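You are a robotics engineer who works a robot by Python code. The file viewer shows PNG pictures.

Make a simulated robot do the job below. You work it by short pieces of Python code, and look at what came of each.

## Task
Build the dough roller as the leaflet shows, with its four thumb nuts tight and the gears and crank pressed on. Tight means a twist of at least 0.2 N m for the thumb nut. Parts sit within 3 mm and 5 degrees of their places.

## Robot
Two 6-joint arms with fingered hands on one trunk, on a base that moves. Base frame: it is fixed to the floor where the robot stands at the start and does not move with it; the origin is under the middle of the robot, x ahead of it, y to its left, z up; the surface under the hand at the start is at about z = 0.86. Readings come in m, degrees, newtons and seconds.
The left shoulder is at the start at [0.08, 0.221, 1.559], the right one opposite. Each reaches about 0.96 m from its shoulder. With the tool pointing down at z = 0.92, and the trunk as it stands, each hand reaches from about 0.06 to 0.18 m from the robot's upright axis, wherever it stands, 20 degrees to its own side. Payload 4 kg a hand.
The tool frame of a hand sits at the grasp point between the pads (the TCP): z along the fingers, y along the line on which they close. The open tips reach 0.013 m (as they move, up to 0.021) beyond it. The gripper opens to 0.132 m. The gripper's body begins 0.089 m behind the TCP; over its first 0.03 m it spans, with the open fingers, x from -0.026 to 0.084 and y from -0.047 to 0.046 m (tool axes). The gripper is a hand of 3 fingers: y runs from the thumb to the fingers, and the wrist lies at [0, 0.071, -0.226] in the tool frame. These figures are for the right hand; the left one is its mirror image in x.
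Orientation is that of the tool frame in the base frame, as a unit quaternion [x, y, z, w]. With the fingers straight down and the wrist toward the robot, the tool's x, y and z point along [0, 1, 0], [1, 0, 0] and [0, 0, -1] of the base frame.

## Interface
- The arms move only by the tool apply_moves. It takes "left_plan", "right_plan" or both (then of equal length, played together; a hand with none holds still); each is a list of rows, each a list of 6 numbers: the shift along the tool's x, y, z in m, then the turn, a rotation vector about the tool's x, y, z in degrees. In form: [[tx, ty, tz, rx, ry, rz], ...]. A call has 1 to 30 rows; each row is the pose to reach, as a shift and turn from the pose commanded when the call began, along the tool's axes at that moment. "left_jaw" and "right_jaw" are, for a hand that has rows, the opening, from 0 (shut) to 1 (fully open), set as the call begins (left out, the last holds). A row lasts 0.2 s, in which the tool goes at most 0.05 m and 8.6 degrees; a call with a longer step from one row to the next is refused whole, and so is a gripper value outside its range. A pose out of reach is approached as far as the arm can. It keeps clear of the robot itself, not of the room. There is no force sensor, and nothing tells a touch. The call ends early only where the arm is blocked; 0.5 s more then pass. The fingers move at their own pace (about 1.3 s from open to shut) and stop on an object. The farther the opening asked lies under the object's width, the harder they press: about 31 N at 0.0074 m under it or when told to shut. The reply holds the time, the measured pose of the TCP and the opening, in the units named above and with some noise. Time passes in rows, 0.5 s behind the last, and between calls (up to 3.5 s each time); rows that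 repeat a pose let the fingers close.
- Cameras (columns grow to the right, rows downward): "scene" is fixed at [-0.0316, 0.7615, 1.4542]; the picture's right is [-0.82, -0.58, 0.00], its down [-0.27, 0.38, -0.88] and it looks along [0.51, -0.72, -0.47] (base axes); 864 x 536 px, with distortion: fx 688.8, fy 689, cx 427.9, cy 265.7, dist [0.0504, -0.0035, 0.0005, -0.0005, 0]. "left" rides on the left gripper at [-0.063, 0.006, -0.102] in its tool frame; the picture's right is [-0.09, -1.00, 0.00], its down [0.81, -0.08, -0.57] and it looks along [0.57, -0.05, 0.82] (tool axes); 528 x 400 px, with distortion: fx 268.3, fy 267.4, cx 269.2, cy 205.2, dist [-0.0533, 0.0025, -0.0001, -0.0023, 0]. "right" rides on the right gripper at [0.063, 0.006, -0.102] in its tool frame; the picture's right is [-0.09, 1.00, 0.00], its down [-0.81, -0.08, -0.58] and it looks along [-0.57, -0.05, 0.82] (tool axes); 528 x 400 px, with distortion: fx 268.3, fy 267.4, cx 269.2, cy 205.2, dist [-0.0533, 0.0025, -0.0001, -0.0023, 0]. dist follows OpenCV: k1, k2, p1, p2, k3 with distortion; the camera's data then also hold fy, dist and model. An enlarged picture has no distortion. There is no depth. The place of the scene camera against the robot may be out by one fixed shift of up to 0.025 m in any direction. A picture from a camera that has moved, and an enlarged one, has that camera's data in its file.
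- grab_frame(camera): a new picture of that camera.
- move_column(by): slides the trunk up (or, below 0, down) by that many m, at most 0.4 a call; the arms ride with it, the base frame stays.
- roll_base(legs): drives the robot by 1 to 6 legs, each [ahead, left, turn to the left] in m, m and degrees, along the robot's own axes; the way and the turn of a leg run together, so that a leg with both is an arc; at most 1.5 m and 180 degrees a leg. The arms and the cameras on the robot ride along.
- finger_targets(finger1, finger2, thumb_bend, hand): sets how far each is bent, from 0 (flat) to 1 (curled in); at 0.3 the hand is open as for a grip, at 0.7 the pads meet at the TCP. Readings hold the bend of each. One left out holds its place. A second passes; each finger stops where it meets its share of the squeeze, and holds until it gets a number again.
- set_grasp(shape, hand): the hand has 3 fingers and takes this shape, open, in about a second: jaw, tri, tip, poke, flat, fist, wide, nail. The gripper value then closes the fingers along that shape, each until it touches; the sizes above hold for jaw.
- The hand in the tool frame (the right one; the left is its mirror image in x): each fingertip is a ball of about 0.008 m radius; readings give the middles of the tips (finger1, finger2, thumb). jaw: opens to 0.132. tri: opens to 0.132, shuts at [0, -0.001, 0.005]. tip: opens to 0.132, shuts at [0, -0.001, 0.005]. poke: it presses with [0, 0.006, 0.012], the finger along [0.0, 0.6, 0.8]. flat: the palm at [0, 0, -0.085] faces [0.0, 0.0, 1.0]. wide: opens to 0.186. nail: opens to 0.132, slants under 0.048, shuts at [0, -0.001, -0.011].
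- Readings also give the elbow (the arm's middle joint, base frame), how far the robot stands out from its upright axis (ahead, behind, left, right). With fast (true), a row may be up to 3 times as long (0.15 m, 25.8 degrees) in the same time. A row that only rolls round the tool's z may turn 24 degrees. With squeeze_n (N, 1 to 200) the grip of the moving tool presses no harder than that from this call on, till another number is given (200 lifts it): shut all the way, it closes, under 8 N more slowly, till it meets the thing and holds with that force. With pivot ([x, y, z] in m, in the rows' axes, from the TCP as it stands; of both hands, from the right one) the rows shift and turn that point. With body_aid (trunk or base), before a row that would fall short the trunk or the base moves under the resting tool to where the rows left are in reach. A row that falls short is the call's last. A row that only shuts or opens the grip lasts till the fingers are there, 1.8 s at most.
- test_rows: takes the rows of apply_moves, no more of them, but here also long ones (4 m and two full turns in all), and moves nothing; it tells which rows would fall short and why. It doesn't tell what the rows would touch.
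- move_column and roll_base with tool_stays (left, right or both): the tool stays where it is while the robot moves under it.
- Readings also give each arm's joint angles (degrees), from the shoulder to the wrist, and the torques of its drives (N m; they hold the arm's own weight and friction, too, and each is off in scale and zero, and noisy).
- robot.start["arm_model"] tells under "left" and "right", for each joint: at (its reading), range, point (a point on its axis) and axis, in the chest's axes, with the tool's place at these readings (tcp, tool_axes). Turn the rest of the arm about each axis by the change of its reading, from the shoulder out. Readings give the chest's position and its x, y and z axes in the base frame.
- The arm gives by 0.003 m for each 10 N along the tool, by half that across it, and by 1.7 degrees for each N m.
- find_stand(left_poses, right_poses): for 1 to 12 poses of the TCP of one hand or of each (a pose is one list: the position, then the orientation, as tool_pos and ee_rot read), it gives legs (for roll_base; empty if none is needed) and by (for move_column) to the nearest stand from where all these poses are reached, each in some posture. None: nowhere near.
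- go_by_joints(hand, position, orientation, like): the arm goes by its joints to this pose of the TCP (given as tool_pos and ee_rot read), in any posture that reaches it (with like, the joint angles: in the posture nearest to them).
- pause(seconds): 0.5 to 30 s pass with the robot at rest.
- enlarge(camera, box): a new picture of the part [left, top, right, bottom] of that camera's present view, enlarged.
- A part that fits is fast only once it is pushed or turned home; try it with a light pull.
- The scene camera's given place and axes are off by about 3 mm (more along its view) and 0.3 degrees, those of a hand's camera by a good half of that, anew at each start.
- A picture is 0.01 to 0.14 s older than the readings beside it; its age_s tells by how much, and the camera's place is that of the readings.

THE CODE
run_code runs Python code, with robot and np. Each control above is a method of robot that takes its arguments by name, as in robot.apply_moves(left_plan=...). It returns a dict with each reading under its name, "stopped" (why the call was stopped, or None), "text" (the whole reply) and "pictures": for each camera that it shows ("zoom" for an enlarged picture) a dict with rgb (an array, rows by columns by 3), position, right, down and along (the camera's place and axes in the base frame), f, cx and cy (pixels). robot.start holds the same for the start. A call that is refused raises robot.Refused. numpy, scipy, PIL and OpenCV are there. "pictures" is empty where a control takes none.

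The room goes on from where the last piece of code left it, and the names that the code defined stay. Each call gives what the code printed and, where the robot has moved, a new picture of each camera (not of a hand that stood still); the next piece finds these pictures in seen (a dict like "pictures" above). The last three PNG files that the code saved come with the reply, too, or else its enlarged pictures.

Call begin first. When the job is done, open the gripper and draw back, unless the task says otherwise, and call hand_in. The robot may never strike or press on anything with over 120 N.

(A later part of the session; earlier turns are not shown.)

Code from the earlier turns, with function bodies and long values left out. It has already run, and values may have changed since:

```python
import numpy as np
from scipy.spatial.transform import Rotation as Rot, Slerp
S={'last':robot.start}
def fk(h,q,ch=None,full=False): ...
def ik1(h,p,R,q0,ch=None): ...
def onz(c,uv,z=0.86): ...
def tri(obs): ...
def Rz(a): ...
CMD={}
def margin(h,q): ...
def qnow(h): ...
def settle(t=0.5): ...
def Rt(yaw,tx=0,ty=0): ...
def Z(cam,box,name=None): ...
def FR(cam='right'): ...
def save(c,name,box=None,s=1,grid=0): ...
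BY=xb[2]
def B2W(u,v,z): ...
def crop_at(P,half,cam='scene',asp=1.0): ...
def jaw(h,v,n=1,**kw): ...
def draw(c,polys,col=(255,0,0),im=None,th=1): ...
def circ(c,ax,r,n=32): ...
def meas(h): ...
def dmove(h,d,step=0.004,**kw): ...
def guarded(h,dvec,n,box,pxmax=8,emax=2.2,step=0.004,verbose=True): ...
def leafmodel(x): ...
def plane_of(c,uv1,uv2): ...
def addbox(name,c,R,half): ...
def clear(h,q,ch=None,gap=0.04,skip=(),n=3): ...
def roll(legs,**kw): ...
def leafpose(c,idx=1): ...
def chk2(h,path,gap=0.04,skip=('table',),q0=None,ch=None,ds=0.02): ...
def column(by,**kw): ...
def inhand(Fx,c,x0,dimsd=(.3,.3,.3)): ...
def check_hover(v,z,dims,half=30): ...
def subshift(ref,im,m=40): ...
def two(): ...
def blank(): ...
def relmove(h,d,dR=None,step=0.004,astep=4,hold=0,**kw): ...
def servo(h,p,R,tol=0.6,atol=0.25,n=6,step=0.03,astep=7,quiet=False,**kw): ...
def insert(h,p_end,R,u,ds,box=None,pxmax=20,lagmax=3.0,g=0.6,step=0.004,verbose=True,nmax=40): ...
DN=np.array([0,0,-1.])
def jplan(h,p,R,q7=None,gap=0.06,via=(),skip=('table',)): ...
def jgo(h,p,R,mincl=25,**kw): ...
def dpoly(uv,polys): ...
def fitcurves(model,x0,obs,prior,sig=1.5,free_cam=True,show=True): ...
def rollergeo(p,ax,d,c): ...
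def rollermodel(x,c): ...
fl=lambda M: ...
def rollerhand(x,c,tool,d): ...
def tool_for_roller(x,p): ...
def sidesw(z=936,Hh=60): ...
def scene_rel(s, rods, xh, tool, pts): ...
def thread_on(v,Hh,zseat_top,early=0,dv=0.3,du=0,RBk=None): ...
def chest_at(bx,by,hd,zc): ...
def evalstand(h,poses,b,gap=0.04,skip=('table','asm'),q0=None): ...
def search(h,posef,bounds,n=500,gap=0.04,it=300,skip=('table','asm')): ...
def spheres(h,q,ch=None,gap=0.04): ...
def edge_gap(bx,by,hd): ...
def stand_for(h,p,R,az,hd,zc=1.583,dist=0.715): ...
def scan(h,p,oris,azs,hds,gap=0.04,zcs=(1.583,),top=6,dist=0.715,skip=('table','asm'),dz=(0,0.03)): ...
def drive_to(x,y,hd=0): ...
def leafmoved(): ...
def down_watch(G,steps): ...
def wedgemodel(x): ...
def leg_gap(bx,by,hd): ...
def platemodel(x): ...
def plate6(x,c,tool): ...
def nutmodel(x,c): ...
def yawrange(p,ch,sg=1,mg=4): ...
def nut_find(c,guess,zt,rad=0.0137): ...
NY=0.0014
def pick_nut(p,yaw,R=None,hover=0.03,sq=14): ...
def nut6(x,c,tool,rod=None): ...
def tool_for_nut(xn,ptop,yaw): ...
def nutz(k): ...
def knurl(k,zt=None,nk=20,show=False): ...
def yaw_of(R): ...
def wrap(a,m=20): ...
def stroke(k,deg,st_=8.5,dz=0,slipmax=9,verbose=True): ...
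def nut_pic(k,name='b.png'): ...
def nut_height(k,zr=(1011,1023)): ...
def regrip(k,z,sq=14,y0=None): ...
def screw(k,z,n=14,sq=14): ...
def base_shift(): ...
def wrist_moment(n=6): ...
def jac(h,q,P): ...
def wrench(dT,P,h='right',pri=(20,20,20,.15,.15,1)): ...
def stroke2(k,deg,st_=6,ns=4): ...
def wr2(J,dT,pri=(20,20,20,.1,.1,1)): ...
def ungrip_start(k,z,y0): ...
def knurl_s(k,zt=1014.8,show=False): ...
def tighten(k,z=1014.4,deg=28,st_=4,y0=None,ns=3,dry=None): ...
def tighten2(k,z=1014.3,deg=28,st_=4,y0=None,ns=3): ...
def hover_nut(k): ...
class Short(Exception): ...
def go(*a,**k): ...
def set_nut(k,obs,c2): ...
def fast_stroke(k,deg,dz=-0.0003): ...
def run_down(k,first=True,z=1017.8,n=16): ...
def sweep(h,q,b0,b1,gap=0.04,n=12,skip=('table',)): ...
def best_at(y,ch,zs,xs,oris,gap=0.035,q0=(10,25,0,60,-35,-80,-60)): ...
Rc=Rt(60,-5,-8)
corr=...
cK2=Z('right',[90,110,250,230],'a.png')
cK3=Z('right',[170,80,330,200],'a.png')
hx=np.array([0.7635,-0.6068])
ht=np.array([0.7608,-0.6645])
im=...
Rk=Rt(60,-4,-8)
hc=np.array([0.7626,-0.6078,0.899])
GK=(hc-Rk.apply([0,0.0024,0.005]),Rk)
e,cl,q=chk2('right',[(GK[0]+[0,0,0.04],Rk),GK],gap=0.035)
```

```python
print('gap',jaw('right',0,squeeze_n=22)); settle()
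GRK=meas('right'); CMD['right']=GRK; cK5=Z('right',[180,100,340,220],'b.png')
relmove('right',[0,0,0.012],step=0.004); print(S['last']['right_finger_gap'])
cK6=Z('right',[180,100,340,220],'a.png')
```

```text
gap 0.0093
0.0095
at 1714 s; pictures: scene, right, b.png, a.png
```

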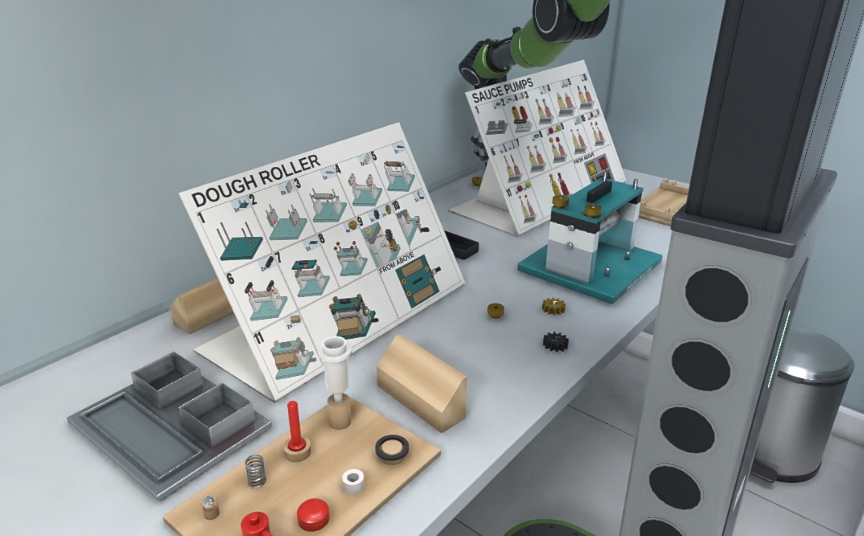

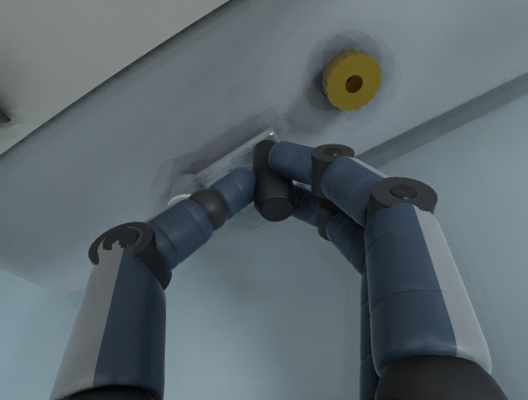

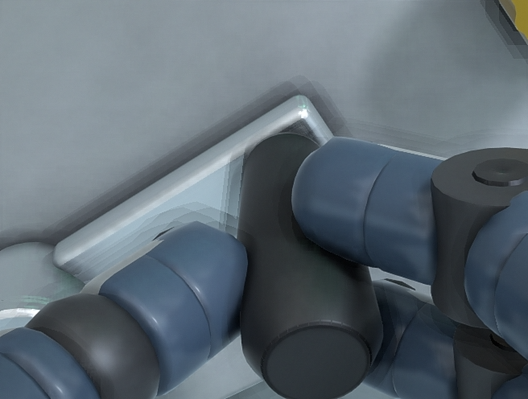

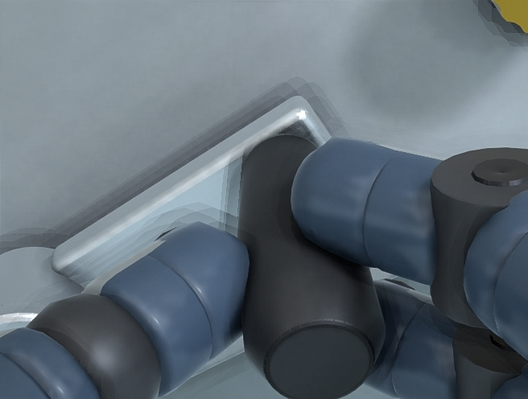

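```python
HELD=[]
if '_spheres' not in globals(): _spheres=spheres
def spheres(h,q,ch=None,gap=0.04):
    out=_spheres(h,q,ch,gap)
    if h=='right' and HELD:
        P,R=fk(h,q,ch); out+=[(P+R@v,r,'held') for v,r in HELD]
    return out
toT=lambda G,p:G[1].inv().apply(np.array(p)-G[0])
HELD[:]=[(toT(GRK,(0.7615,-0.664,0.869)),0.015),(toT(GRK,(0.762,-0.635,0.863)),0.011),(toT(GRK,(0.7626,-0.607,0.863)),0.012)]
bk=[(np.array([0.762,-0.607,0.942]),Rc)]+corr[4::-1]+[(np.array((0.70,-0.245,1.10)),Rt(75,-5,-25))]
e,cl,q=chk2('right',bk,gap=0.01)
print(sweep('right',q,S['last']['robot x, y, heading'],(-0.09,-0.045,0),gap=0.01),sweep('right',q,(-0.09,-0.045,0),(-0.06,0.1,0),gap=0.01))
if e<0.5 and cl>15:
    CMD['right']=meas('right'); go('right',bk[:5],step=0.012); print(leafmoved()); go('right',bk[5:],step=0.02)
cK7=Z('right',[180,100,340,220],'a.png')
```

```text
[ 0.762 -0.607  0.942] q [ 30.  31.   0.  46. -37. -73. -78.] err 0.0 margin 40 clear (28, 'leaf2', 'cone')
   [ 0.765 -0.54   0.945] q [ 23.  25.   0.  57. -36. -81. -76.] err 0.0 margin 34 clear (29, 'wall', 'fing')
   [ 0.771 -0.46   0.948] q [ 15.  21.   0.  64. -36. -88. -70.] err 0.0 margin 27 clear (26, 'leaf2', 'cam')
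   [ 0.774 -0.38   0.948] q [  6.  18.   0.  68. -35. -94. -64.] err 0.0 margin 21 clear (22, 'leaf2', 'cam')
   [ 0.762 -0.32   0.95 ] q [ -1.  16.   0.  72. -34. -99. -59.] err 0.0 margin 16 clear (30, 'leaf2', 'palm')
   [ 0.755 -0.28   0.97 ] q [  -6.   15.    0.   77.  -34. -105.  -57.] err 0.0 margin 10 clear (49, 'leaf2', 'palm')
   [ 0.7   -0.245  1.1  ] q [ -16.   -2.    0.  116.  -45. -107.  -68.] err 0.0 margin 7 clear (49, 'leaf1', 'fing')
(32, 'asm', 'held') (32, 'asm', 'held')
right at [ 0.7595 -0.3186  0.9508] err mm [-2.5  1.4  0.8] deg [-0.2  0.5  0.2] gap 0.0095 q [-1.3, 15.1, 0.0, 73.2, -34.2, -100.0, -59.6]
(0, 0, 0.78)
right at [ 0.697  -0.2466  1.1026] err mm [-3.  -1.6  2.6] deg [0.  0.5 0.1] gap 0.01 q [-16.1, -2.8, 0.0, 117.5, -44.7, -107.9, -68.7]
at 1724 s; pictures: scene, right, a.png
```

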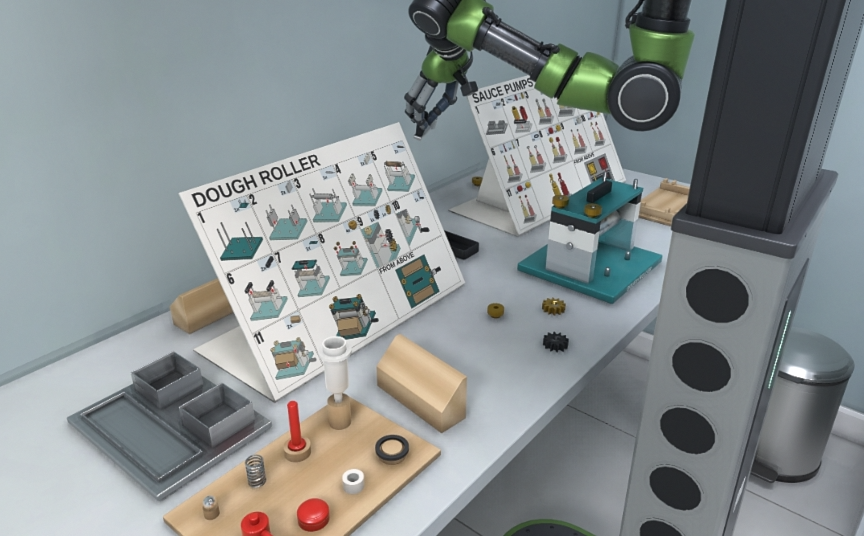

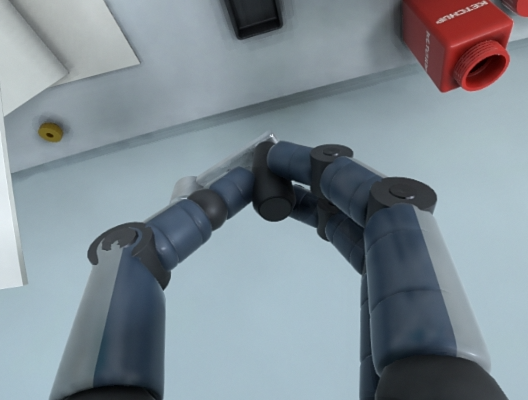

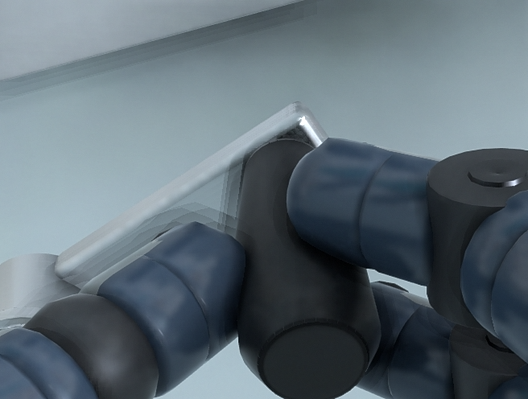

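```python
sc0=FR('scene'); print('bin',onz(sc0,(780,470),0.0),onz(sc0,(735,440),0.0),onz(sc0,(800,345),0.42))
addbox('cradle',[0.345,-0.68,0.875],Rz(-5),[0.07,0.095,0.017])
Uv=Rz(BY).apply([1,0,0]); Vv=Rz(BY).apply([0,1,0]); UP=np.array([0,0,1.])
def Rside(roll=0): # tool z along +v, camera up at roll 0
    return Rot.from_matrix(np.c_[UP,Uv,Vv])*Rz(roll)
HELD0=HELD[:]; HELD[:]=[]
res=[]
for roll_ in (0,-90,-45,45,90,180):
  for bx,by,zc in [(bx,by,zc) for bx in (-0.15,-0.05) for by in (-0.15,-0.3,-0.42) for zc in (1.3,1.45)]:
    ch=chest_at(bx,by,0,zc)
    for seed in ([20,20,0,80,s,w,a] for s in (-90,90) for w in (-70,) for a in (-120,0,120)):
        q,e=ik1('right',B2W(0,-100,945),Rside(roll_),seed,ch)
        if e<0.3 and margin('right',q)>8: res.append((roll_,bx,by,zc,tuple(q.round(0)),round(margin('right',q)),clear('right',q,ch,0.035,('asm','plate'))[0]))
for r in sorted(set(res)): print(r[:4],np.array(r[4]),r[5:])
HELD[:]=HELD0; blank()
```

```text
bin [ 0.0079 -1.0304  0.    ] [ 0.1419 -1.085   0.    ] [ 0.0476 -1.0214  0.42  ]
(-90, -0.15, -0.42, 1.3) [  -0.    7.    0.  103.   51. -100.  -71.] (15, (26, 'cradle', 'palm'))
(-90, -0.15, -0.42, 1.45) [ -0.   6.   0.  79.  50. -83. -91.] (32, (26, 'cradle', 'palm'))
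(-90, -0.15, -0.3, 1.45) [  16.    9.    0.   75.   49.  -95. -101.] (20, (26, 'cradle', 'palm'))
(-90, -0.15, -0.15, 1.45) [  33.   20.    0.   60.   44. -104. -116.] (11, (26, 'cradle', 'palm'))
(-90, -0.05, -0.42, 1.3) [  -0.   -8.    0.  120.   51. -101.  -70.] (14, (26, 'cradle', 'palm'))
(-90, -0.05, -0.42, 1.45) [ -0.  -9.   0.  96.  50. -84. -90.] (31, (26, 'cradle', 'palm'))
(-90, -0.05, -0.3, 1.45) [  21.   -6.    0.   93.   48. -100. -103.] (15, (26, 'cradle', 'palm'))
(90, -0.15, -0.42, 1.3) [ -0.   6.   0.  81. -50.  88. -95.] (27, (-53, 'cradle', 'wrist'))
(90, -0.15, -0.42, 1.3) [ -0.   6.   0.  81. 130. -88.  85.] (27, (-53, 'cradle', 'wrist'))
(90, -0.15, -0.3, 1.3) [ 16.   9.   0.  77. -50. 101. -86.] (14, (-53, 'cradle', 'wrist'))
(90, -0.15, -0.3, 1.3) [  16.    9.    0.   77.  130. -101.   94.] (14, (-53, 'cradle', 'wrist'))
(90, -0.05, -0.42, 1.3) [ -0.  -9.   0.  97. -50.  88. -94.] (27, (-53, 'cradle', 'wrist'))
(90, -0.05, -0.42, 1.3) [ -0.  -9.   0.  97. 130. -88.  86.] (27, (-53, 'cradle', 'wrist'))
(90, -0.05, -0.42, 1.45) [   0.   -0.    0.   61.  -52.  105. -116.] (10, (-53, 'cradle', 'wrist'))
(90, -0.05, -0.42, 1.45) [   0.   -0.    0.   61.  128. -105.   64.] (10, (-53, 'cradle', 'wrist'))
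(90, -0.05, -0.3, 1.3) [  21.   -6.    0.   94.  131. -103.   99.] (12, (-53, 'cradle', 'wrist'))
(180, -0.15, -0.42, 1.3) [  -1.   -5.    0.  105. -100.   45.   14.] (42, (-4, 'table', 'cam'))
(180, -0.15, -0.42, 1.45) [ -1.  -2.   0.  76. -75.  47. -22.] (64, (-4, 'table', 'cam'))
(180, -0.15, -0.42, 1.45) [ -1.  -2.   0.  76. 105. -47. 158.] (14, (-4, 'table', 'cam'))
(180, -0.15, -0.3, 1.3) [ 18.  -3.   0. 102. -95.  64.  11.] (45, (-4, 'table', 'cam'))
(180, -0.15, -0.3, 1.45) [ 18.   1.   0.  73. -82.  65. -18.] (50, (-4, 'table', 'cam'))
(180, -0.15, -0.3, 1.45) [ 18.   1.   0.  73.  98. -65. 162.] (10, (-4, 'table', 'cam'))
(180, -0.15, -0.15, 1.3) [ 37.   8.   0.  90. -91.  83.   8.] (32, (-4, 'table', 'cam'))
(180, -0.15, -0.15, 1.45) [ 37.  14.   0.  57. -88.  83. -20.] (32, (-4, 'table', 'cam'))
(180, -0.15, -0.15, 1.45) [ 37.  14.   0.  57.  92. -83. 160.] (12, (-4, 'table', 'cam'))
(180, -0.05, -0.42, 1.3) [ -1. -21.   0. 119. -98.  45.  11.] (28, (-4, 'table', 'cam'))
(180, -0.05, -0.42, 1.45) [ -1. -17.   0.  90. -74.  46. -23.] (49, (-4, 'table', 'cam'))
(180, -0.05, -0.42, 1.45) [ -1. -17.   0.  90. 106. -46. 157.] (15, (-4, 'table', 'cam'))
(180, -0.05, -0.3, 1.3) [ 25. -17.   0. 116. -93.  70.   9.] (31, (-4, 'table', 'cam'))
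(180, -0.05, -0.3, 1.45) [ 25. -13.   0.  87. -84.  71. -17.] (44, (-4, 'table', 'cam'))
(180, -0.05, -0.3, 1.45) [ 25. -13.   0.  87.  96. -71. 163.] (9, (-4, 'table', 'cam'))
(180, -0.05, -0.15, 1.3) [ 47.  -3.   0. 103. -90.  92.  10.] (23, (-4, 'table', 'cam'))
(180, -0.05, -0.15, 1.45) [ 47.   1.   0.  73. -91.  92. -16.] (23, (-4, 'table', 'cam'))
at 1724 s; pictures: z.png
```

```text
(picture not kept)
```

```python
drive_to(-0.09,-0.045,0)
print(sweep('right',qnow('right'),S['last']['robot x, y, heading'],(-0.10,0.25,0),gap=0.01))
drive_to(-0.10,0.25,0)
for dy in (0,-15,-30,-45):
    Rp=Rz(dy)*GRK[1]; pS=np.array([0.39,0.06,GRK[0][2]])
    print(dy); chk2('right',[(pS+[0,0,0.11],Rz(dy+5)*Rt(60,-5,-20)),(pS+[0,0,0.03],Rp),(pS,Rp)],gap=0.01)
s=crop_at(meas('right')[0]+[0,-0.02,-0.02],70); save(s,'a.png')
```

```text
edge 0.373 leg 0.455
None [] [-0.0928, -0.0428, -1.0] [0.582, 0.29, 0.465, 0.308] [-0.0866, -0.0413, 1.5817]
(35, 'asm', 'held')
edge 0.407 leg 0.609
None [] [-0.1009, 0.2529, -0.3] [0.58, 0.29, 0.468, 0.306] [-0.0961, 0.259, 1.5813]
0
   [0.39  0.06  1.013] q [ -16.   -1.    0.  101.  -40. -107.  -53.] err 0.0 margin 7 clear (86, 'wedge1', 'held')
   [0.39  0.06  0.933] q [ -13.    7.    0.   81.  -32. -106.  -49.] err 0.0 margin 8 clear (50, 'wedge1', 'fing')
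   [0.39  0.06  0.903] q [ -13.    8.    0.   74.  -31. -101.  -46.] err 0.0 margin 11 clear (36, 'wedge1', 'fing')
-15
   [0.39  0.06  1.013] q [ -17.    2.    0.   97.  -38. -115.  -40.] err 4.7 margin 0 clear (88, 'wedge1', 'held')
   [0.39  0.06  0.933] q [ -12.    9.    0.   77.  -27. -112.  -36.] err 3.2 margin 0 clear (50, 'black', 'held')
   [0.39  0.06  0.903] q [ -12.   10.    0.   71.  -26. -107.  -33.] err 0.0 margin 5 clear (37, 'wedge1', 'fing')
-30
   [0.39  0.06  1.013] q [ -16.    2.    0.   96.  -32. -115.  -26.] err 28.3 margin 0 clear (89, 'wedge1', 'held')
   [0.39  0.06  0.933] q [ -10.   11.    0.   75.  -20. -115.  -22.] err 25.4 margin 0 clear (45, 'black', 'held')
   [0.39  0.06  0.903] q [ -11.   13.    0.   68.  -19. -112.  -19.] err 0.0 margin 0 clear (39, 'black', 'held')
-45
   [0.39  0.06  1.013] q [ -15.    2.    0.   95.  -25. -115.  -10.] err 48.0 margin 0 clear (87, 'black', 'held')
   [0.39  0.06  0.933] q [  -9.   11.    0.   74.  -12. -115.   -7.] err 43.4 margin 0 clear (44, 'black', 'held')
   [0.39  0.06  0.903] q [  -9.   15.    0.   65.  -11. -115.   -5.] err 9.3 margin 0 clear (41, 'black', 'held')
at 1729 s; pictures: scene, right, left, a.png
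```

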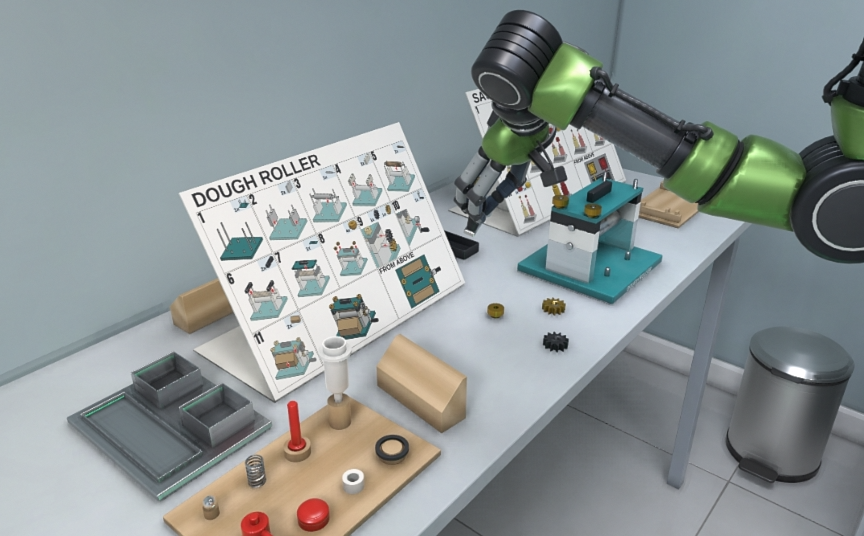

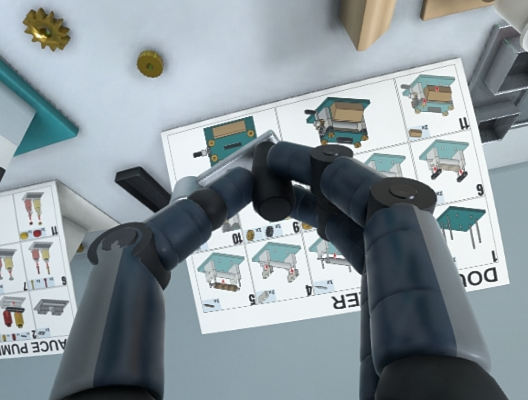

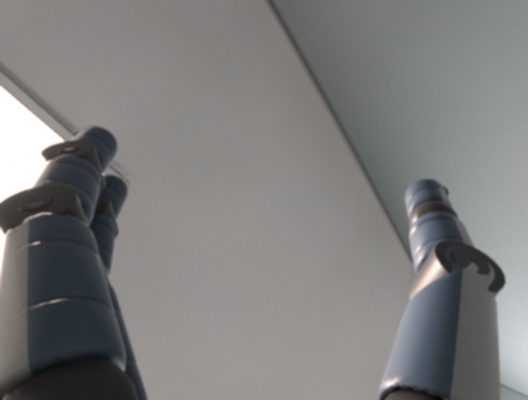

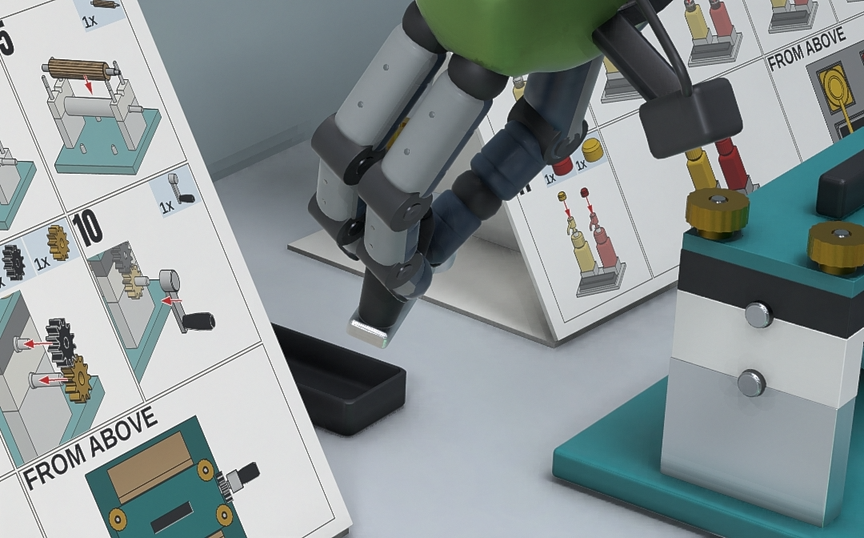

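```python
Rp=Rz(-8)*GRK[1]; pS=np.array([0.39,0.06,GRK[0][2]+0.0005])
pathS=[(pS+[0,0,0.11],Rt(63,-5,-22)),(pS+[0,0,0.03],Rp)]
e,cl,q=chk2('right',pathS,gap=0.01)
if e<0.5:
    CMD['right']=meas('right'); go('right',pathS,step=0.02); servo('right',pS+[0,0,0.012],Rp,n=2)
    s=crop_at(pS+[0,-0.025,-0.03],50); save(s,'b.png')
    insert('right',pS,Rp,DN,0.003,box=[200,125,275,180],pxmax=12,verbose=True,lagmax=2.5)
    s=crop_at(pS+[0,-0.025,-0.03],50); save(s,'a.png')
```

```text
[0.39  0.06  1.014] q [ -17.   -1.    0.  101.  -41. -108.  -49.] err 0.0 margin 7 clear (87, 'wedge1', 'held')
   [0.39  0.06  0.934] q [ -12.    8.    0.   79.  -30. -110.  -42.] err 0.0 margin 5 clear (51, 'wedge1', 'fing')
right at [0.3898 0.0576 0.9334] err mm [-0.2 -2.4 -0.1] deg [-0.  -0.1 -0.1] gap 0.0101 q [-12.3, 7.3, 0.0, 80.5, -29.6, -110.1, -42.2]
right at [0.3887 0.0607 0.9175] off [-1.3  0.7  2. ] 0.07 n 2 gap 0.0099 q [-12.7, 7.8, 0.0, 77.0, -29.0, -107.6, -40.4]
  rem 9.8 lat [0.9 0.2 0. ] lag -1.2 slip (0, 0, 0.97) [10.34, 6.66]
  rem 6.2 lat [0.1 1.1 0. ] lag -1.7 slip (0, 0, 0.95) [10.27, 6.33]
  rem 4.1 lat [1.3 0.4 0. ] lag -0.9 slip (0, 0, 0.93) [11.04, 5.91]
  rem 1.4 lat [-0.5  1.1  0. ] lag -0.5 slip (1, 0, 0.92) [11.36, 6.75]
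  rem -1.3 lat [-0.  -0.1  0. ] lag -1.5 slip (0, 1, 0.9) [9.82, 7.19]
at 1736 s; pictures: scene, right, left, b.png, a.png
```

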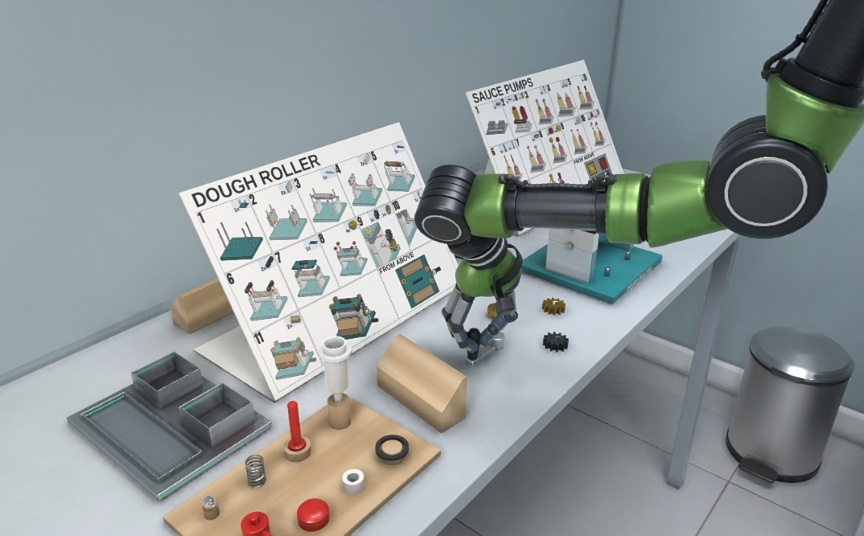

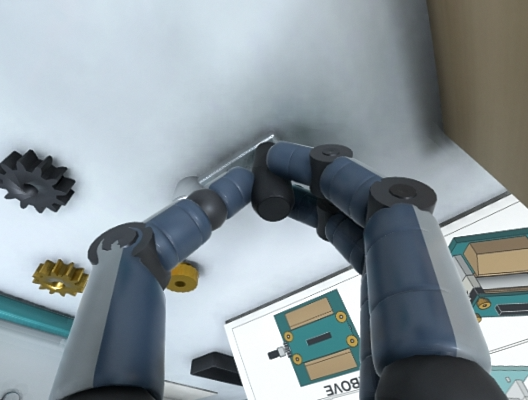

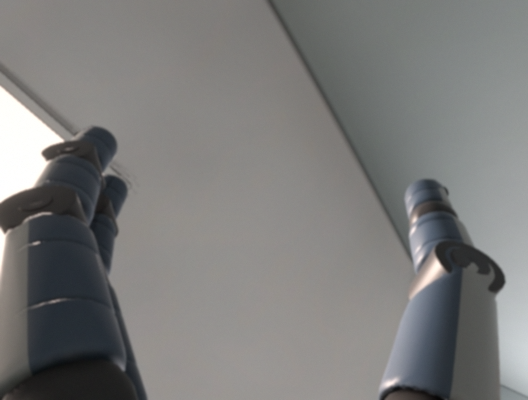

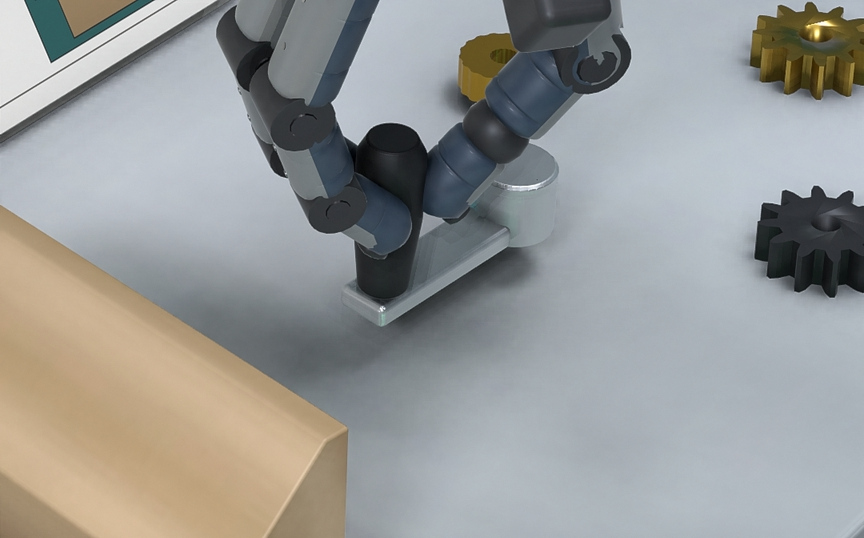

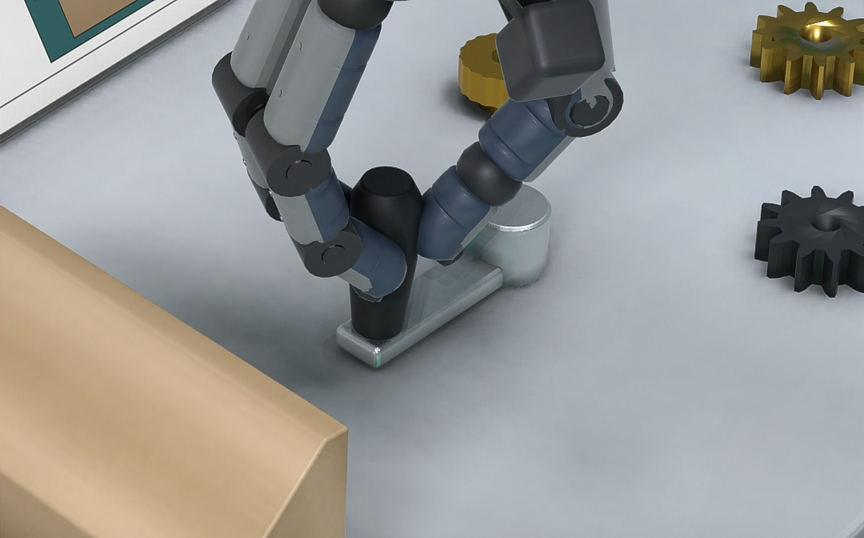

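```python
jaw('right',0.27); HELD[:]=[]; CMD['right']=meas('right'); go('right',(pS+[0,0,0.04],Rz(4)*Rp),step=0.01)
s=crop_at(pS+[0,-0.025,-0.03],50); save(s,'a.png'); cKs=Z('right',[140,80,320,215],'b.png')
addbox('crank',[0.386,0.033,0.888],Rz(-10),[0.012,0.04,0.028])
go('right',pathS[0],step=0.025)
ch4=chest_at(0.226,-0.03,0,1.581)
qT,e=ik1('right',np.array((0.71,-0.255,1.09)),Rt(80,-5,-30),[-20,20,0,100,-25,-85,-60],ch4); P,Q=fk('right',qT)
go('right',(P,Rot.from_matrix(Q)),step=0.03)
print(sweep('right',qnow('right'),S['last']['robot x, y, heading'],(-0.09,-0.03,0)),sweep('right',qnow('right'),(-0.09,-0.03,0),(0.226,-0.03,0)))
pN4=np.array([0.7613,-0.5515,0.8765])
res=[]
for bx,by in [(0.226,-0.03),(0.232,-0.02),(0.22,-0.05),(0.20,-0.08),(0.23,-0.05)]:
    for o in [(y,tx,ty) for y in (45,55,65,75) for tx in (-8,-6,-4) for ty in (-4,-2,0,2)]:
        r=evalstand('right',[(pN4,Rt(*o))],(bx,by,0,1.583),gap=0.036,q0=[30,39,0,20,-34,-64,-74])
        if r: res.append((r[0],bx,by,o,clear('right',r[1][0][2],chest_at(bx,by,0,1.583),0.036,('table',),2),r[1][0][2].round(0)))
res.sort(key=lambda r:-r[0])
for r in res[:12]: print(r)
```

```text
right at [0.3891 0.0613 0.9441] err mm [-0.9  1.3  0.6] deg [-0.2  0.1 -0.3] gap 0.0365 q [-13.0, 6.7, 0.0, 82.8, -31.1, -110.3, -46.1]
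right at [0.3896 0.057  1.0151] err mm [-0.4 -3.   1.6] deg [ 0.3  0.1 -0.1] gap 0.0368 q [-17.3, -1.6, 0.0, 102.2, -40.9, -108.1, -49.7]
right at [0.3807 0.0216 1.0907] err mm [-0.5 -1.7  0.3] deg [-0.   0.2 -0. ] gap 0.0368 q [-11.9, -10.5, 0.0, 121.5, -43.6, -95.7, -69.2]
(58, 'asm', 'tip') (56, 'leaf1', 'fing')
(18, 0.226, -0.03, (65, -8, 0), [(18, 'leaf2', 'tube'), (18, 'wall', 'wrist')], array([ 30.,  40.,   0.,  19., -37., -62., -76.]))
(18, 0.232, -0.02, (65, -8, 0), [(18, 'wall', 'wrist'), (19, 'leaf2', 'tube')], array([ 31.,  40.,   0.,  19., -37., -61., -77.]))
(18, 0.2, -0.08, (65, -8, 0), [(18, 'wall', 'wrist'), (19, 'leaf2', 'tube')], array([ 24.,  41.,   0.,  17., -36., -64., -70.]))
(17, 0.226, -0.03, (75, -8, 2), [(17, 'wall', 'wrist'), (22, 'leaf2', 'tube')], array([ 29.,  42.,   0.,  15., -39., -57., -83.]))
(17, 0.232, -0.02, (75, -8, 2), [(17, 'wall', 'wrist'), (22, 'leaf2', 'tube')], array([ 31.,  41.,   0.,  16., -39., -56., -85.]))
(17, 0.2, -0.08, (75, -8, 2), [(17, 'wall', 'wrist'), (23, 'leaf2', 'tube')], array([ 23.,  43.,   0.,  12., -38., -58., -78.]))
(16, 0.226, -0.03, (55, -8, -2), [(16, 'leaf2', 'tube'), (18, 'wall', 'wrist')], array([ 29.,  39.,   0.,  21., -36., -66., -67.]))
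(16, 0.226, -0.03, (65, -6, 0), [(16, 'wall', 'wrist'), (20, 'leaf2', 'tube')], array([ 29.,  41.,   0.,  17., -39., -62., -73.]))
(16, 0.226, -0.03, (75, -6, 2), [(16, 'wall', 'wrist'), (20, 'leaf2', 'tube')], array([ 29.,  40.,   0.,  17., -41., -58., -82.]))
(16, 0.232, -0.02, (55, -8, -2), [(16, 'leaf2', 'tube'), (18, 'wall', 'wrist')], array([ 31.,  39.,   0.,  21., -36., -66., -68.]))
(16, 0.2, -0.08, (55, -8, -2), [(16, 'leaf2', 'tube'), (19, 'wall', 'wrist')], array([ 23.,  40.,   0.,  19., -35., -68., -62.]))
(15, 0.226, -0.03, (45, -8, -4), [(15, 'leaf2', 'tube'), (18, 'wall', 'wrist')], array([ 29.,  38.,   0.,  22., -34., -70., -58.]))
at 1741 s; pictures: scene, right, a.png, b.png
```

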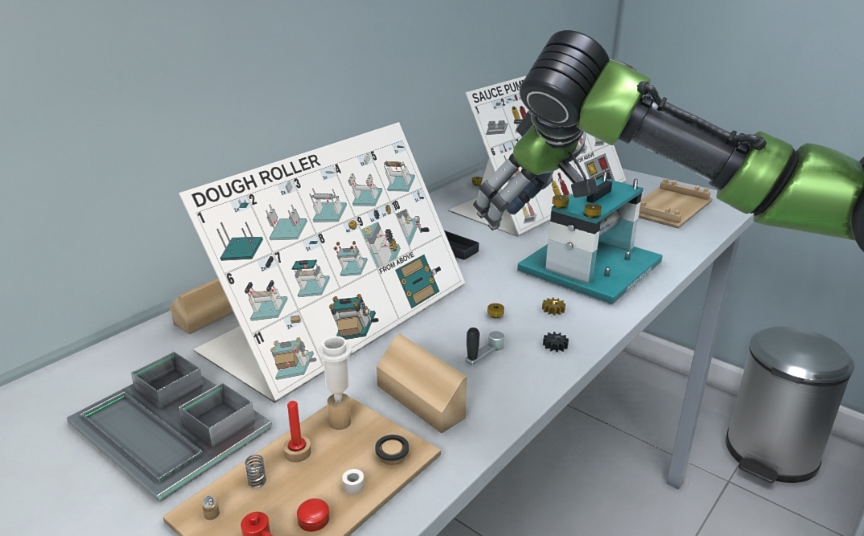

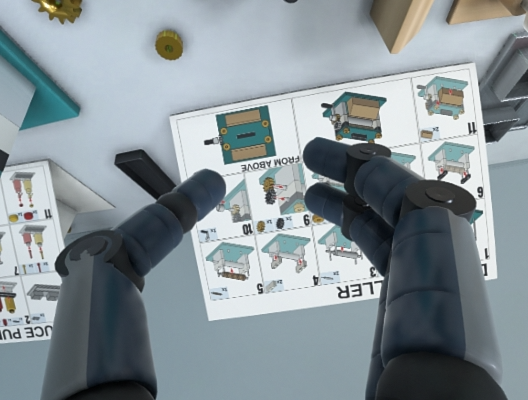

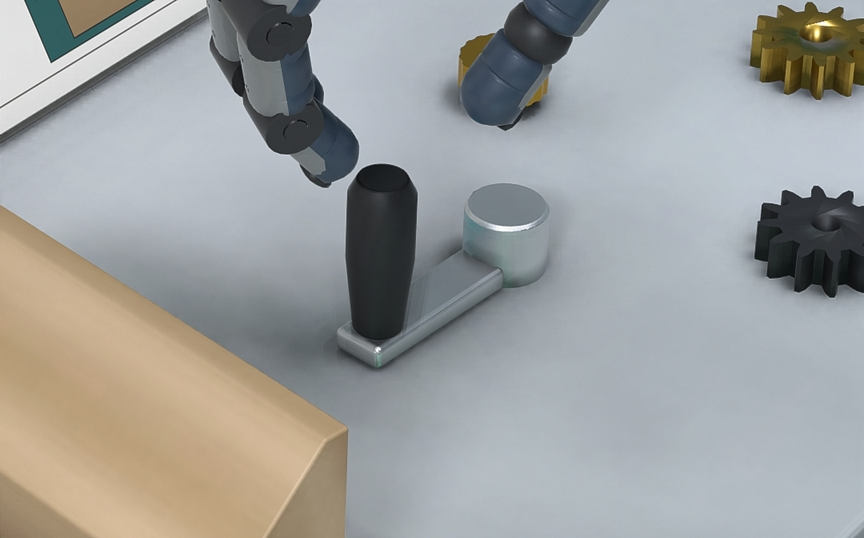

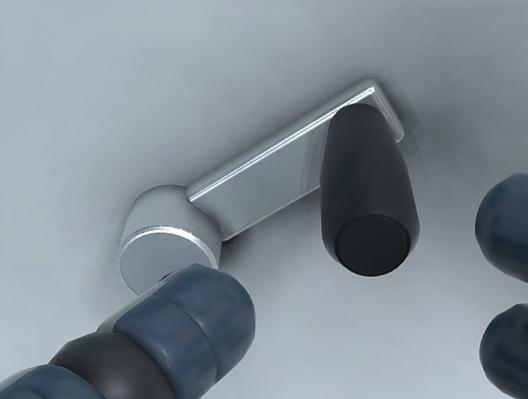

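```python
drive_to(-0.09,-0.035,0)
print(sweep('right',qnow('right'),S['last']['robot x, y, heading'],(0.224,-0.035,0)))
drive_to(0.224,-0.035,0)
print(S['last']['trunk travel left (down, up)'])
R4=Rt(67,-5,0.5); G4=(np.r_[pN4[:2],0.8715]-R4.apply([0,NY,0.005]),R4)
corr4=corr[:4]+[(np.array([0.763,-0.545,0.94]),Rt(65,-5,-4)),(G4[0]+[0,0,0.035],R4),G4]
print(chk2('right',corr4,gap=0.035)); blank()
```

```text
edge 0.374 leg 0.465
None [] [-0.0882, -0.0409, -0.6] [0.579, 0.29, 0.462, 0.308] [-0.0859, -0.0407, 1.58]
(53, 'leaf2', 'fing')
edge 0.061 leg 0.465
None [] [0.2291, -0.0325, -0.5] [0.578, 0.29, 0.466, 0.305] [0.2338, -0.0305, 1.581]
[-0.834, 0.006]
   [ 0.755 -0.28   0.97 ] q [  -5.   10.    0.   83.  -34. -106.  -59.] err 0.0 margin 9 clear (49, 'leaf2', 'fing')
   [ 0.762 -0.32   0.95 ] q [   0.   11.    0.   78.  -34. -100.  -61.] err 0.0 margin 11 clear (43, 'leaf2', 'palm')
   [ 0.774 -0.38   0.948] q [  7.  14.   0.  73. -35. -94. -66.] err 0.0 margin 17 clear (30, 'leaf2', 'palm')
   [ 0.771 -0.46   0.948] q [ 17.  17.   0.  70. -36. -88. -73.] err 0.0 margin 22 clear (22, 'leaf2', 'cam')
   [ 0.763 -0.545  0.94 ] q [ 27.  24.   0.  58. -36. -79. -85.] err 0.0 margin 29 clear (25, 'wall', 'wrist')
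   [ 0.761 -0.553  0.911] q [ 27.  31.   0.  42. -37. -74. -84.] err 0.0 margin 38 clear (12, 'wall', 'wrist')
   [ 0.761 -0.553  0.876] q [ 27.  39.   0.  21. -40. -63. -76.] err 0.0 margin 19 clear (13, 'wall', 'wrist')
(np.float64(1.6810189059640329e-07), 12, array([ 27.4158,  38.5207,   0.    ,  21.2076, -39.8615, -63.2776, -75.6594]))
at 1747 s; pictures: scene, right, left, z.png
```

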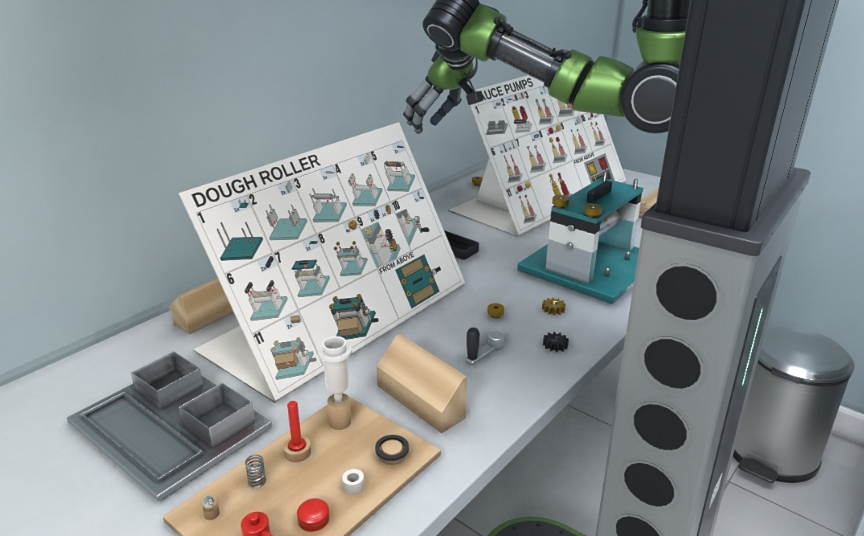

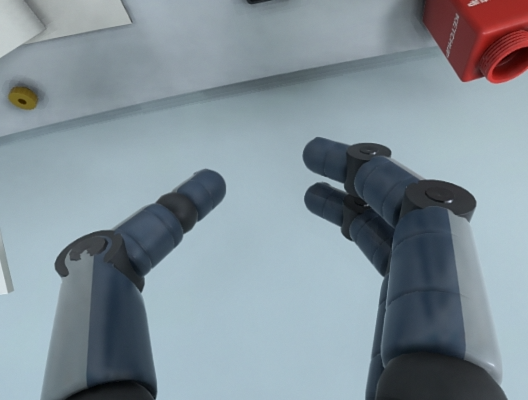

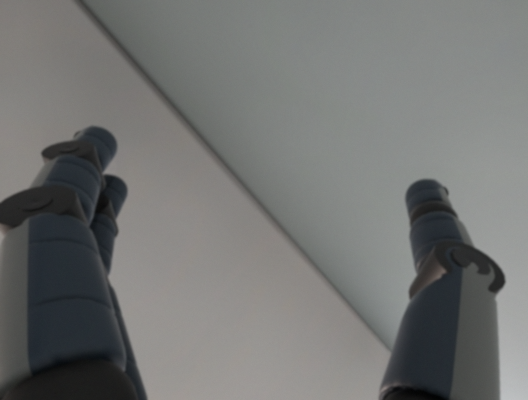

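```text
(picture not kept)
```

```python
R4=Rt(68,-5,0); G4=(np.r_[pN4[:2],0.8715]-R4.apply([0,NY,0.005]),R4)
CMD['right']=meas('right'); go('right',corr4[:2],step=0.025); CMD['right']=meas('right'); go('right',corr4[2:5],step=0.012); print(leafmoved())
Rh=Rt(68,-5,-2); servo('right',G4[0]+[0,0,0.035],Rh,n=2,step=0.01); print(leafmoved(),clear('right',qnow('right'),None,0.035,('table',),3))
c=Z('right',[200,80,330,200],'a.png'); p4b,v,vis=nut_find(c,pN4,0.8755); print(p4b,v); s=Z('scene',[420,20,620,150],'b.png')
print(chk2('right',[(G4[0]+[0,0,0.015],R4),G4],gap=0.035))
```

```text
right at [ 0.7631 -0.3209  0.951 ] err mm [ 1.1 -0.9  1. ] deg [-0.1  0.2  0.1] gap 0.0368 q [0.1, 10.8, 0.0, 79.0, -34.4, -100.2, -61.4]
right at [ 0.7622 -0.5451  0.9364] err mm [-0.8 -0.1 -3.6] deg [-0.  -0.2 -0.4] gap 0.0368 q [26.7, 22.7, 0.0, 60.1, -35.4, -79.3, -85.1]
(0, 0, 0.99)
right at [ 0.7602 -0.554   0.9098] off [-0.4 -0.8 -1.5] 0.52 n 2 gap 0.0368 q [27.7, 26.2, 0.0, 49.8, -36.3, -72.9, -86.2]
(0, 0, 0.99) [(13, 'leaf2', 'tube'), (27, 'wall', 'wrist'), (32, 'stand2', 'cam')]
[ 0.7605 -0.5525  0.8755] 0.699826
   [ 0.761 -0.553  0.891] q [ 27.  32.   0.  37. -38. -69. -82.] err 0.0 margin 35 clear (12, 'leaf2', 'tube')
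   [ 0.761 -0.553  0.876] q [ 27.  35.   0.  28. -39. -65. -78.] err 0.0 margin 26 clear (8, 'leaf2', 'tube')
(np.float64(2.912447149786791e-09), 8, array([ 27.4194,  35.027 ,   0.    ,  28.1451, -39.0792, -64.9165, -78.4595]))
at 1756 s; pictures: scene, right, a.png, b.png
```

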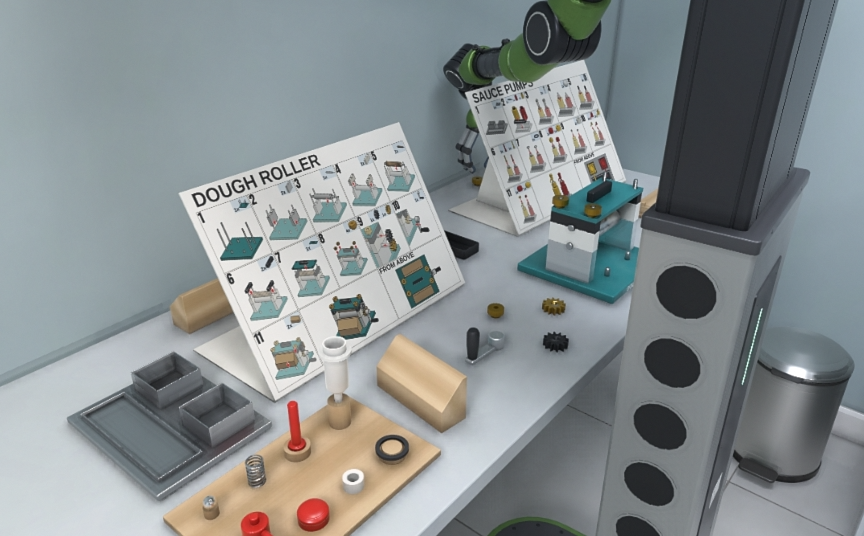

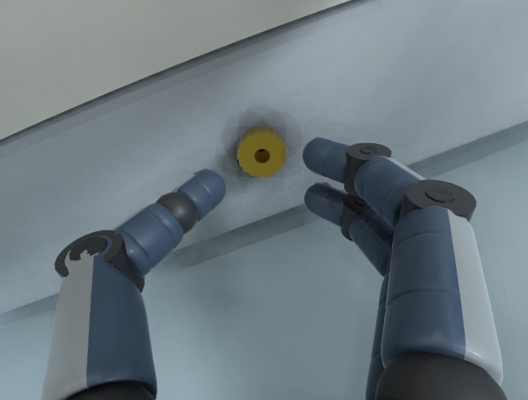

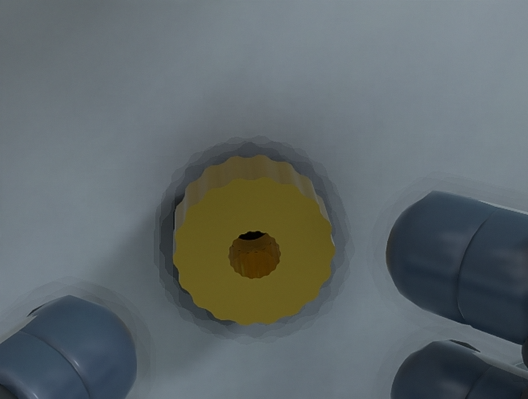

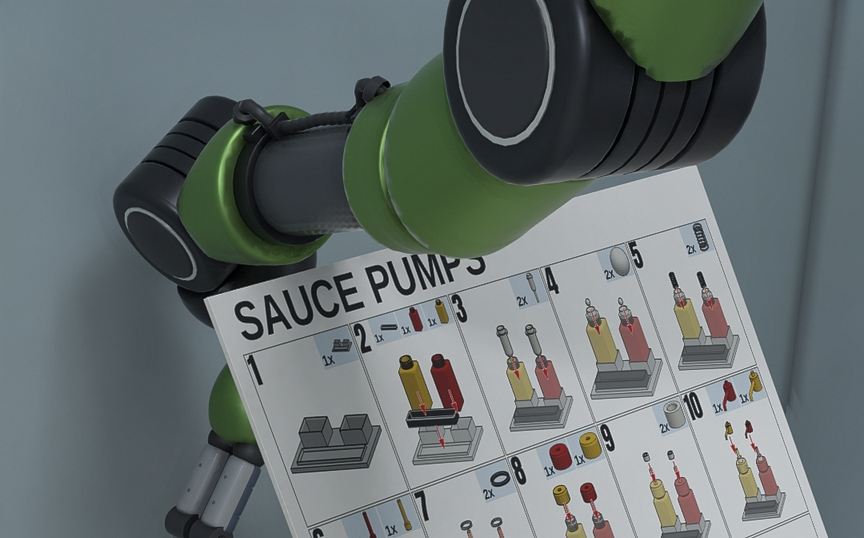

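```python
print(S['last']['chest position'],S['last']['trunk travel left (down, up)'],(fk('right',qnow('right'))[0]-meas('right')[0])*1000)
up=S['last']['trunk travel left (down, up)'][1]
if up>0.003: column(up-0.001)
print(S['last']['chest position'],S['last']['trunk travel left (down, up)'],(fk('right',qnow('right'))[0]-meas('right')[0])*1000)
off=fk('right',qnow('right'))[0]-meas('right')[0]
for o in [(68,-5,0),(68,-5,1),(68,-5,2),(72,-5,2),(76,-5,3),(68,-7,1),(72,-7,2)]:
    R=Rt(*o); q,e=ik1('right',np.r_[p4b[:2],0.8718]-R.apply([0,NY,0.005])+off,R,qnow('right')); print(o,q.round(0),round(e,1),clear('right',q,None,0.035,('table',),2))
blank()
```

```text
[0.2362, -0.0321, 1.5806] [-0.834, 0.006] [-3.0797  1.1032  0.912 ]
column None [] [0.2359, -0.0329, 1.5851] [-0.839, 0.001]
[0.2359, -0.0329, 1.5851] [-0.839, 0.001] [-2.5585 -0.2278  1.4734]
(68, -5, 0) [ 28.  35.   0.  28. -39. -65. -78.] 0.0 [(9, 'leaf2', 'tube'), (20, 'wall', 'wrist')]
(68, -5, 1) [ 28.  37.   0.  24. -40. -64. -78.] 0.0 [(14, 'leaf2', 'tube'), (16, 'wall', 'wrist')]
(68, -5, 2) [ 28.  40.   0.  18. -40. -62. -76.] 0.0 [(13, 'wall', 'wrist'), (22, 'leaf2', 'tube')]
(72, -5, 2) [ 28.  37.   0.  23. -40. -62. -81.] 0.0 [(15, 'leaf2', 'tube'), (16, 'wall', 'wrist')]
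(76, -5, 3) [ 27.  38.   0.  22. -41. -61. -84.] 0.0 [(15, 'wall', 'wrist'), (16, 'leaf2', 'tube')]
(68, -7, 1) [ 28.  37.   0.  25. -37. -63. -80.] 0.0 [(14, 'leaf2', 'tube'), (18, 'wall', 'wrist')]
(72, -7, 2) [ 28.  38.   0.  23. -38. -62. -83.] 0.0 [(16, 'leaf2', 'tube'), (17, 'wall', 'wrist')]
at 1757 s; pictures: scene, right, left, z.png
```

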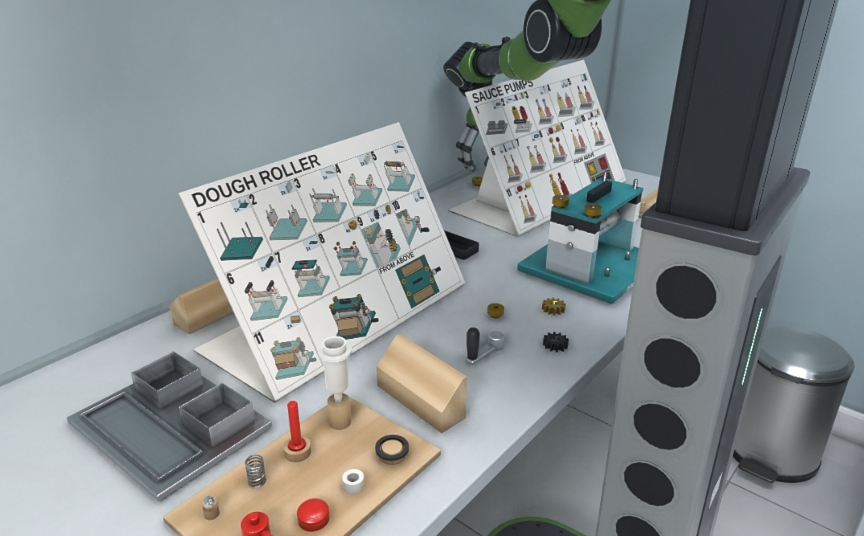

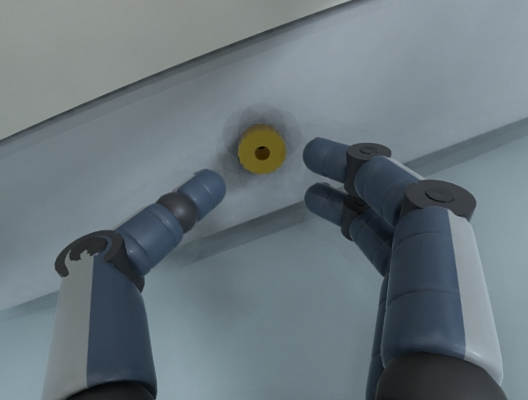

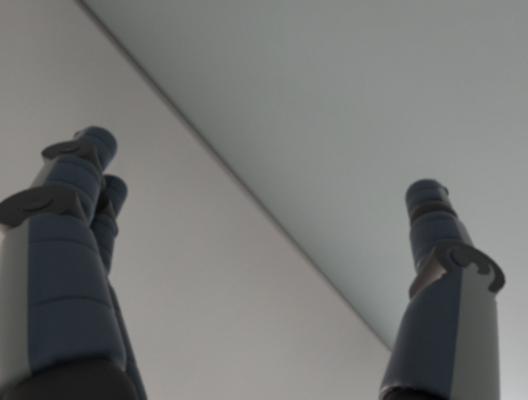

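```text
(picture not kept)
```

```python
R4=Rt(70,-4.5,1.5); G4=(np.r_[p4b[:2],0.8718]-R4.apply([0,NY,0.005]),R4)
CMD['right']=meas('right'); servo('right',G4[0]+[0,0,0.028],R4,n=2,step=0.008); print(leafmoved())
print(down_watch(G4,(0.018,0.011,0.005,0)), S['last']['right_joint torques'])
c=Z('right',[200,120,340,240],'a.png')
```

```text
right at [ 0.7607 -0.5547  0.906 ] off [ 0.7 -0.5  1.3] 0.21 n 2 gap 0.0368 q [27.4, 30.6, 0.0, 41.0, -37.6, -71.6, -86.2]
(0, 0, 0.99)
0.018 [-0.9  0.5 16.9] leaf (0, 0, 0.99) [(15, 'leaf2', 'tube'), (16, 'wall', 'wrist')] [ 27.3  32.    0.   36.3 -38.4 -69.2 -84.2]
0.011 [-0.6 -0.3  9.6] leaf (0, 0, 0.99) [(13, 'leaf2', 'tube'), (17, 'wall', 'wrist')] [ 27.5  33.1   0.   33.3 -38.5 -67.3 -83. ]
0.005 [ 1.1 -1.5  5.5] leaf (0, 0, 0.99) [(16, 'leaf2', 'tube'), (16, 'wall', 'wrist')] [ 27.6  35.7   0.   27.1 -39.5 -64.4 -80.6]
0 [ 0.1 -0.4  0.1] leaf (0, 0, 0.99) [(16, 'leaf2', 'tube'), (16, 'wall', 'wrist')] [ 27.4  37.8   0.   22.  -40.5 -62.4 -78.3]
True [0.37, 18.01, -1.32, 4.52, -0.45, 0.2, -0.2]
at 1764 s; pictures: scene, right, a.png
```

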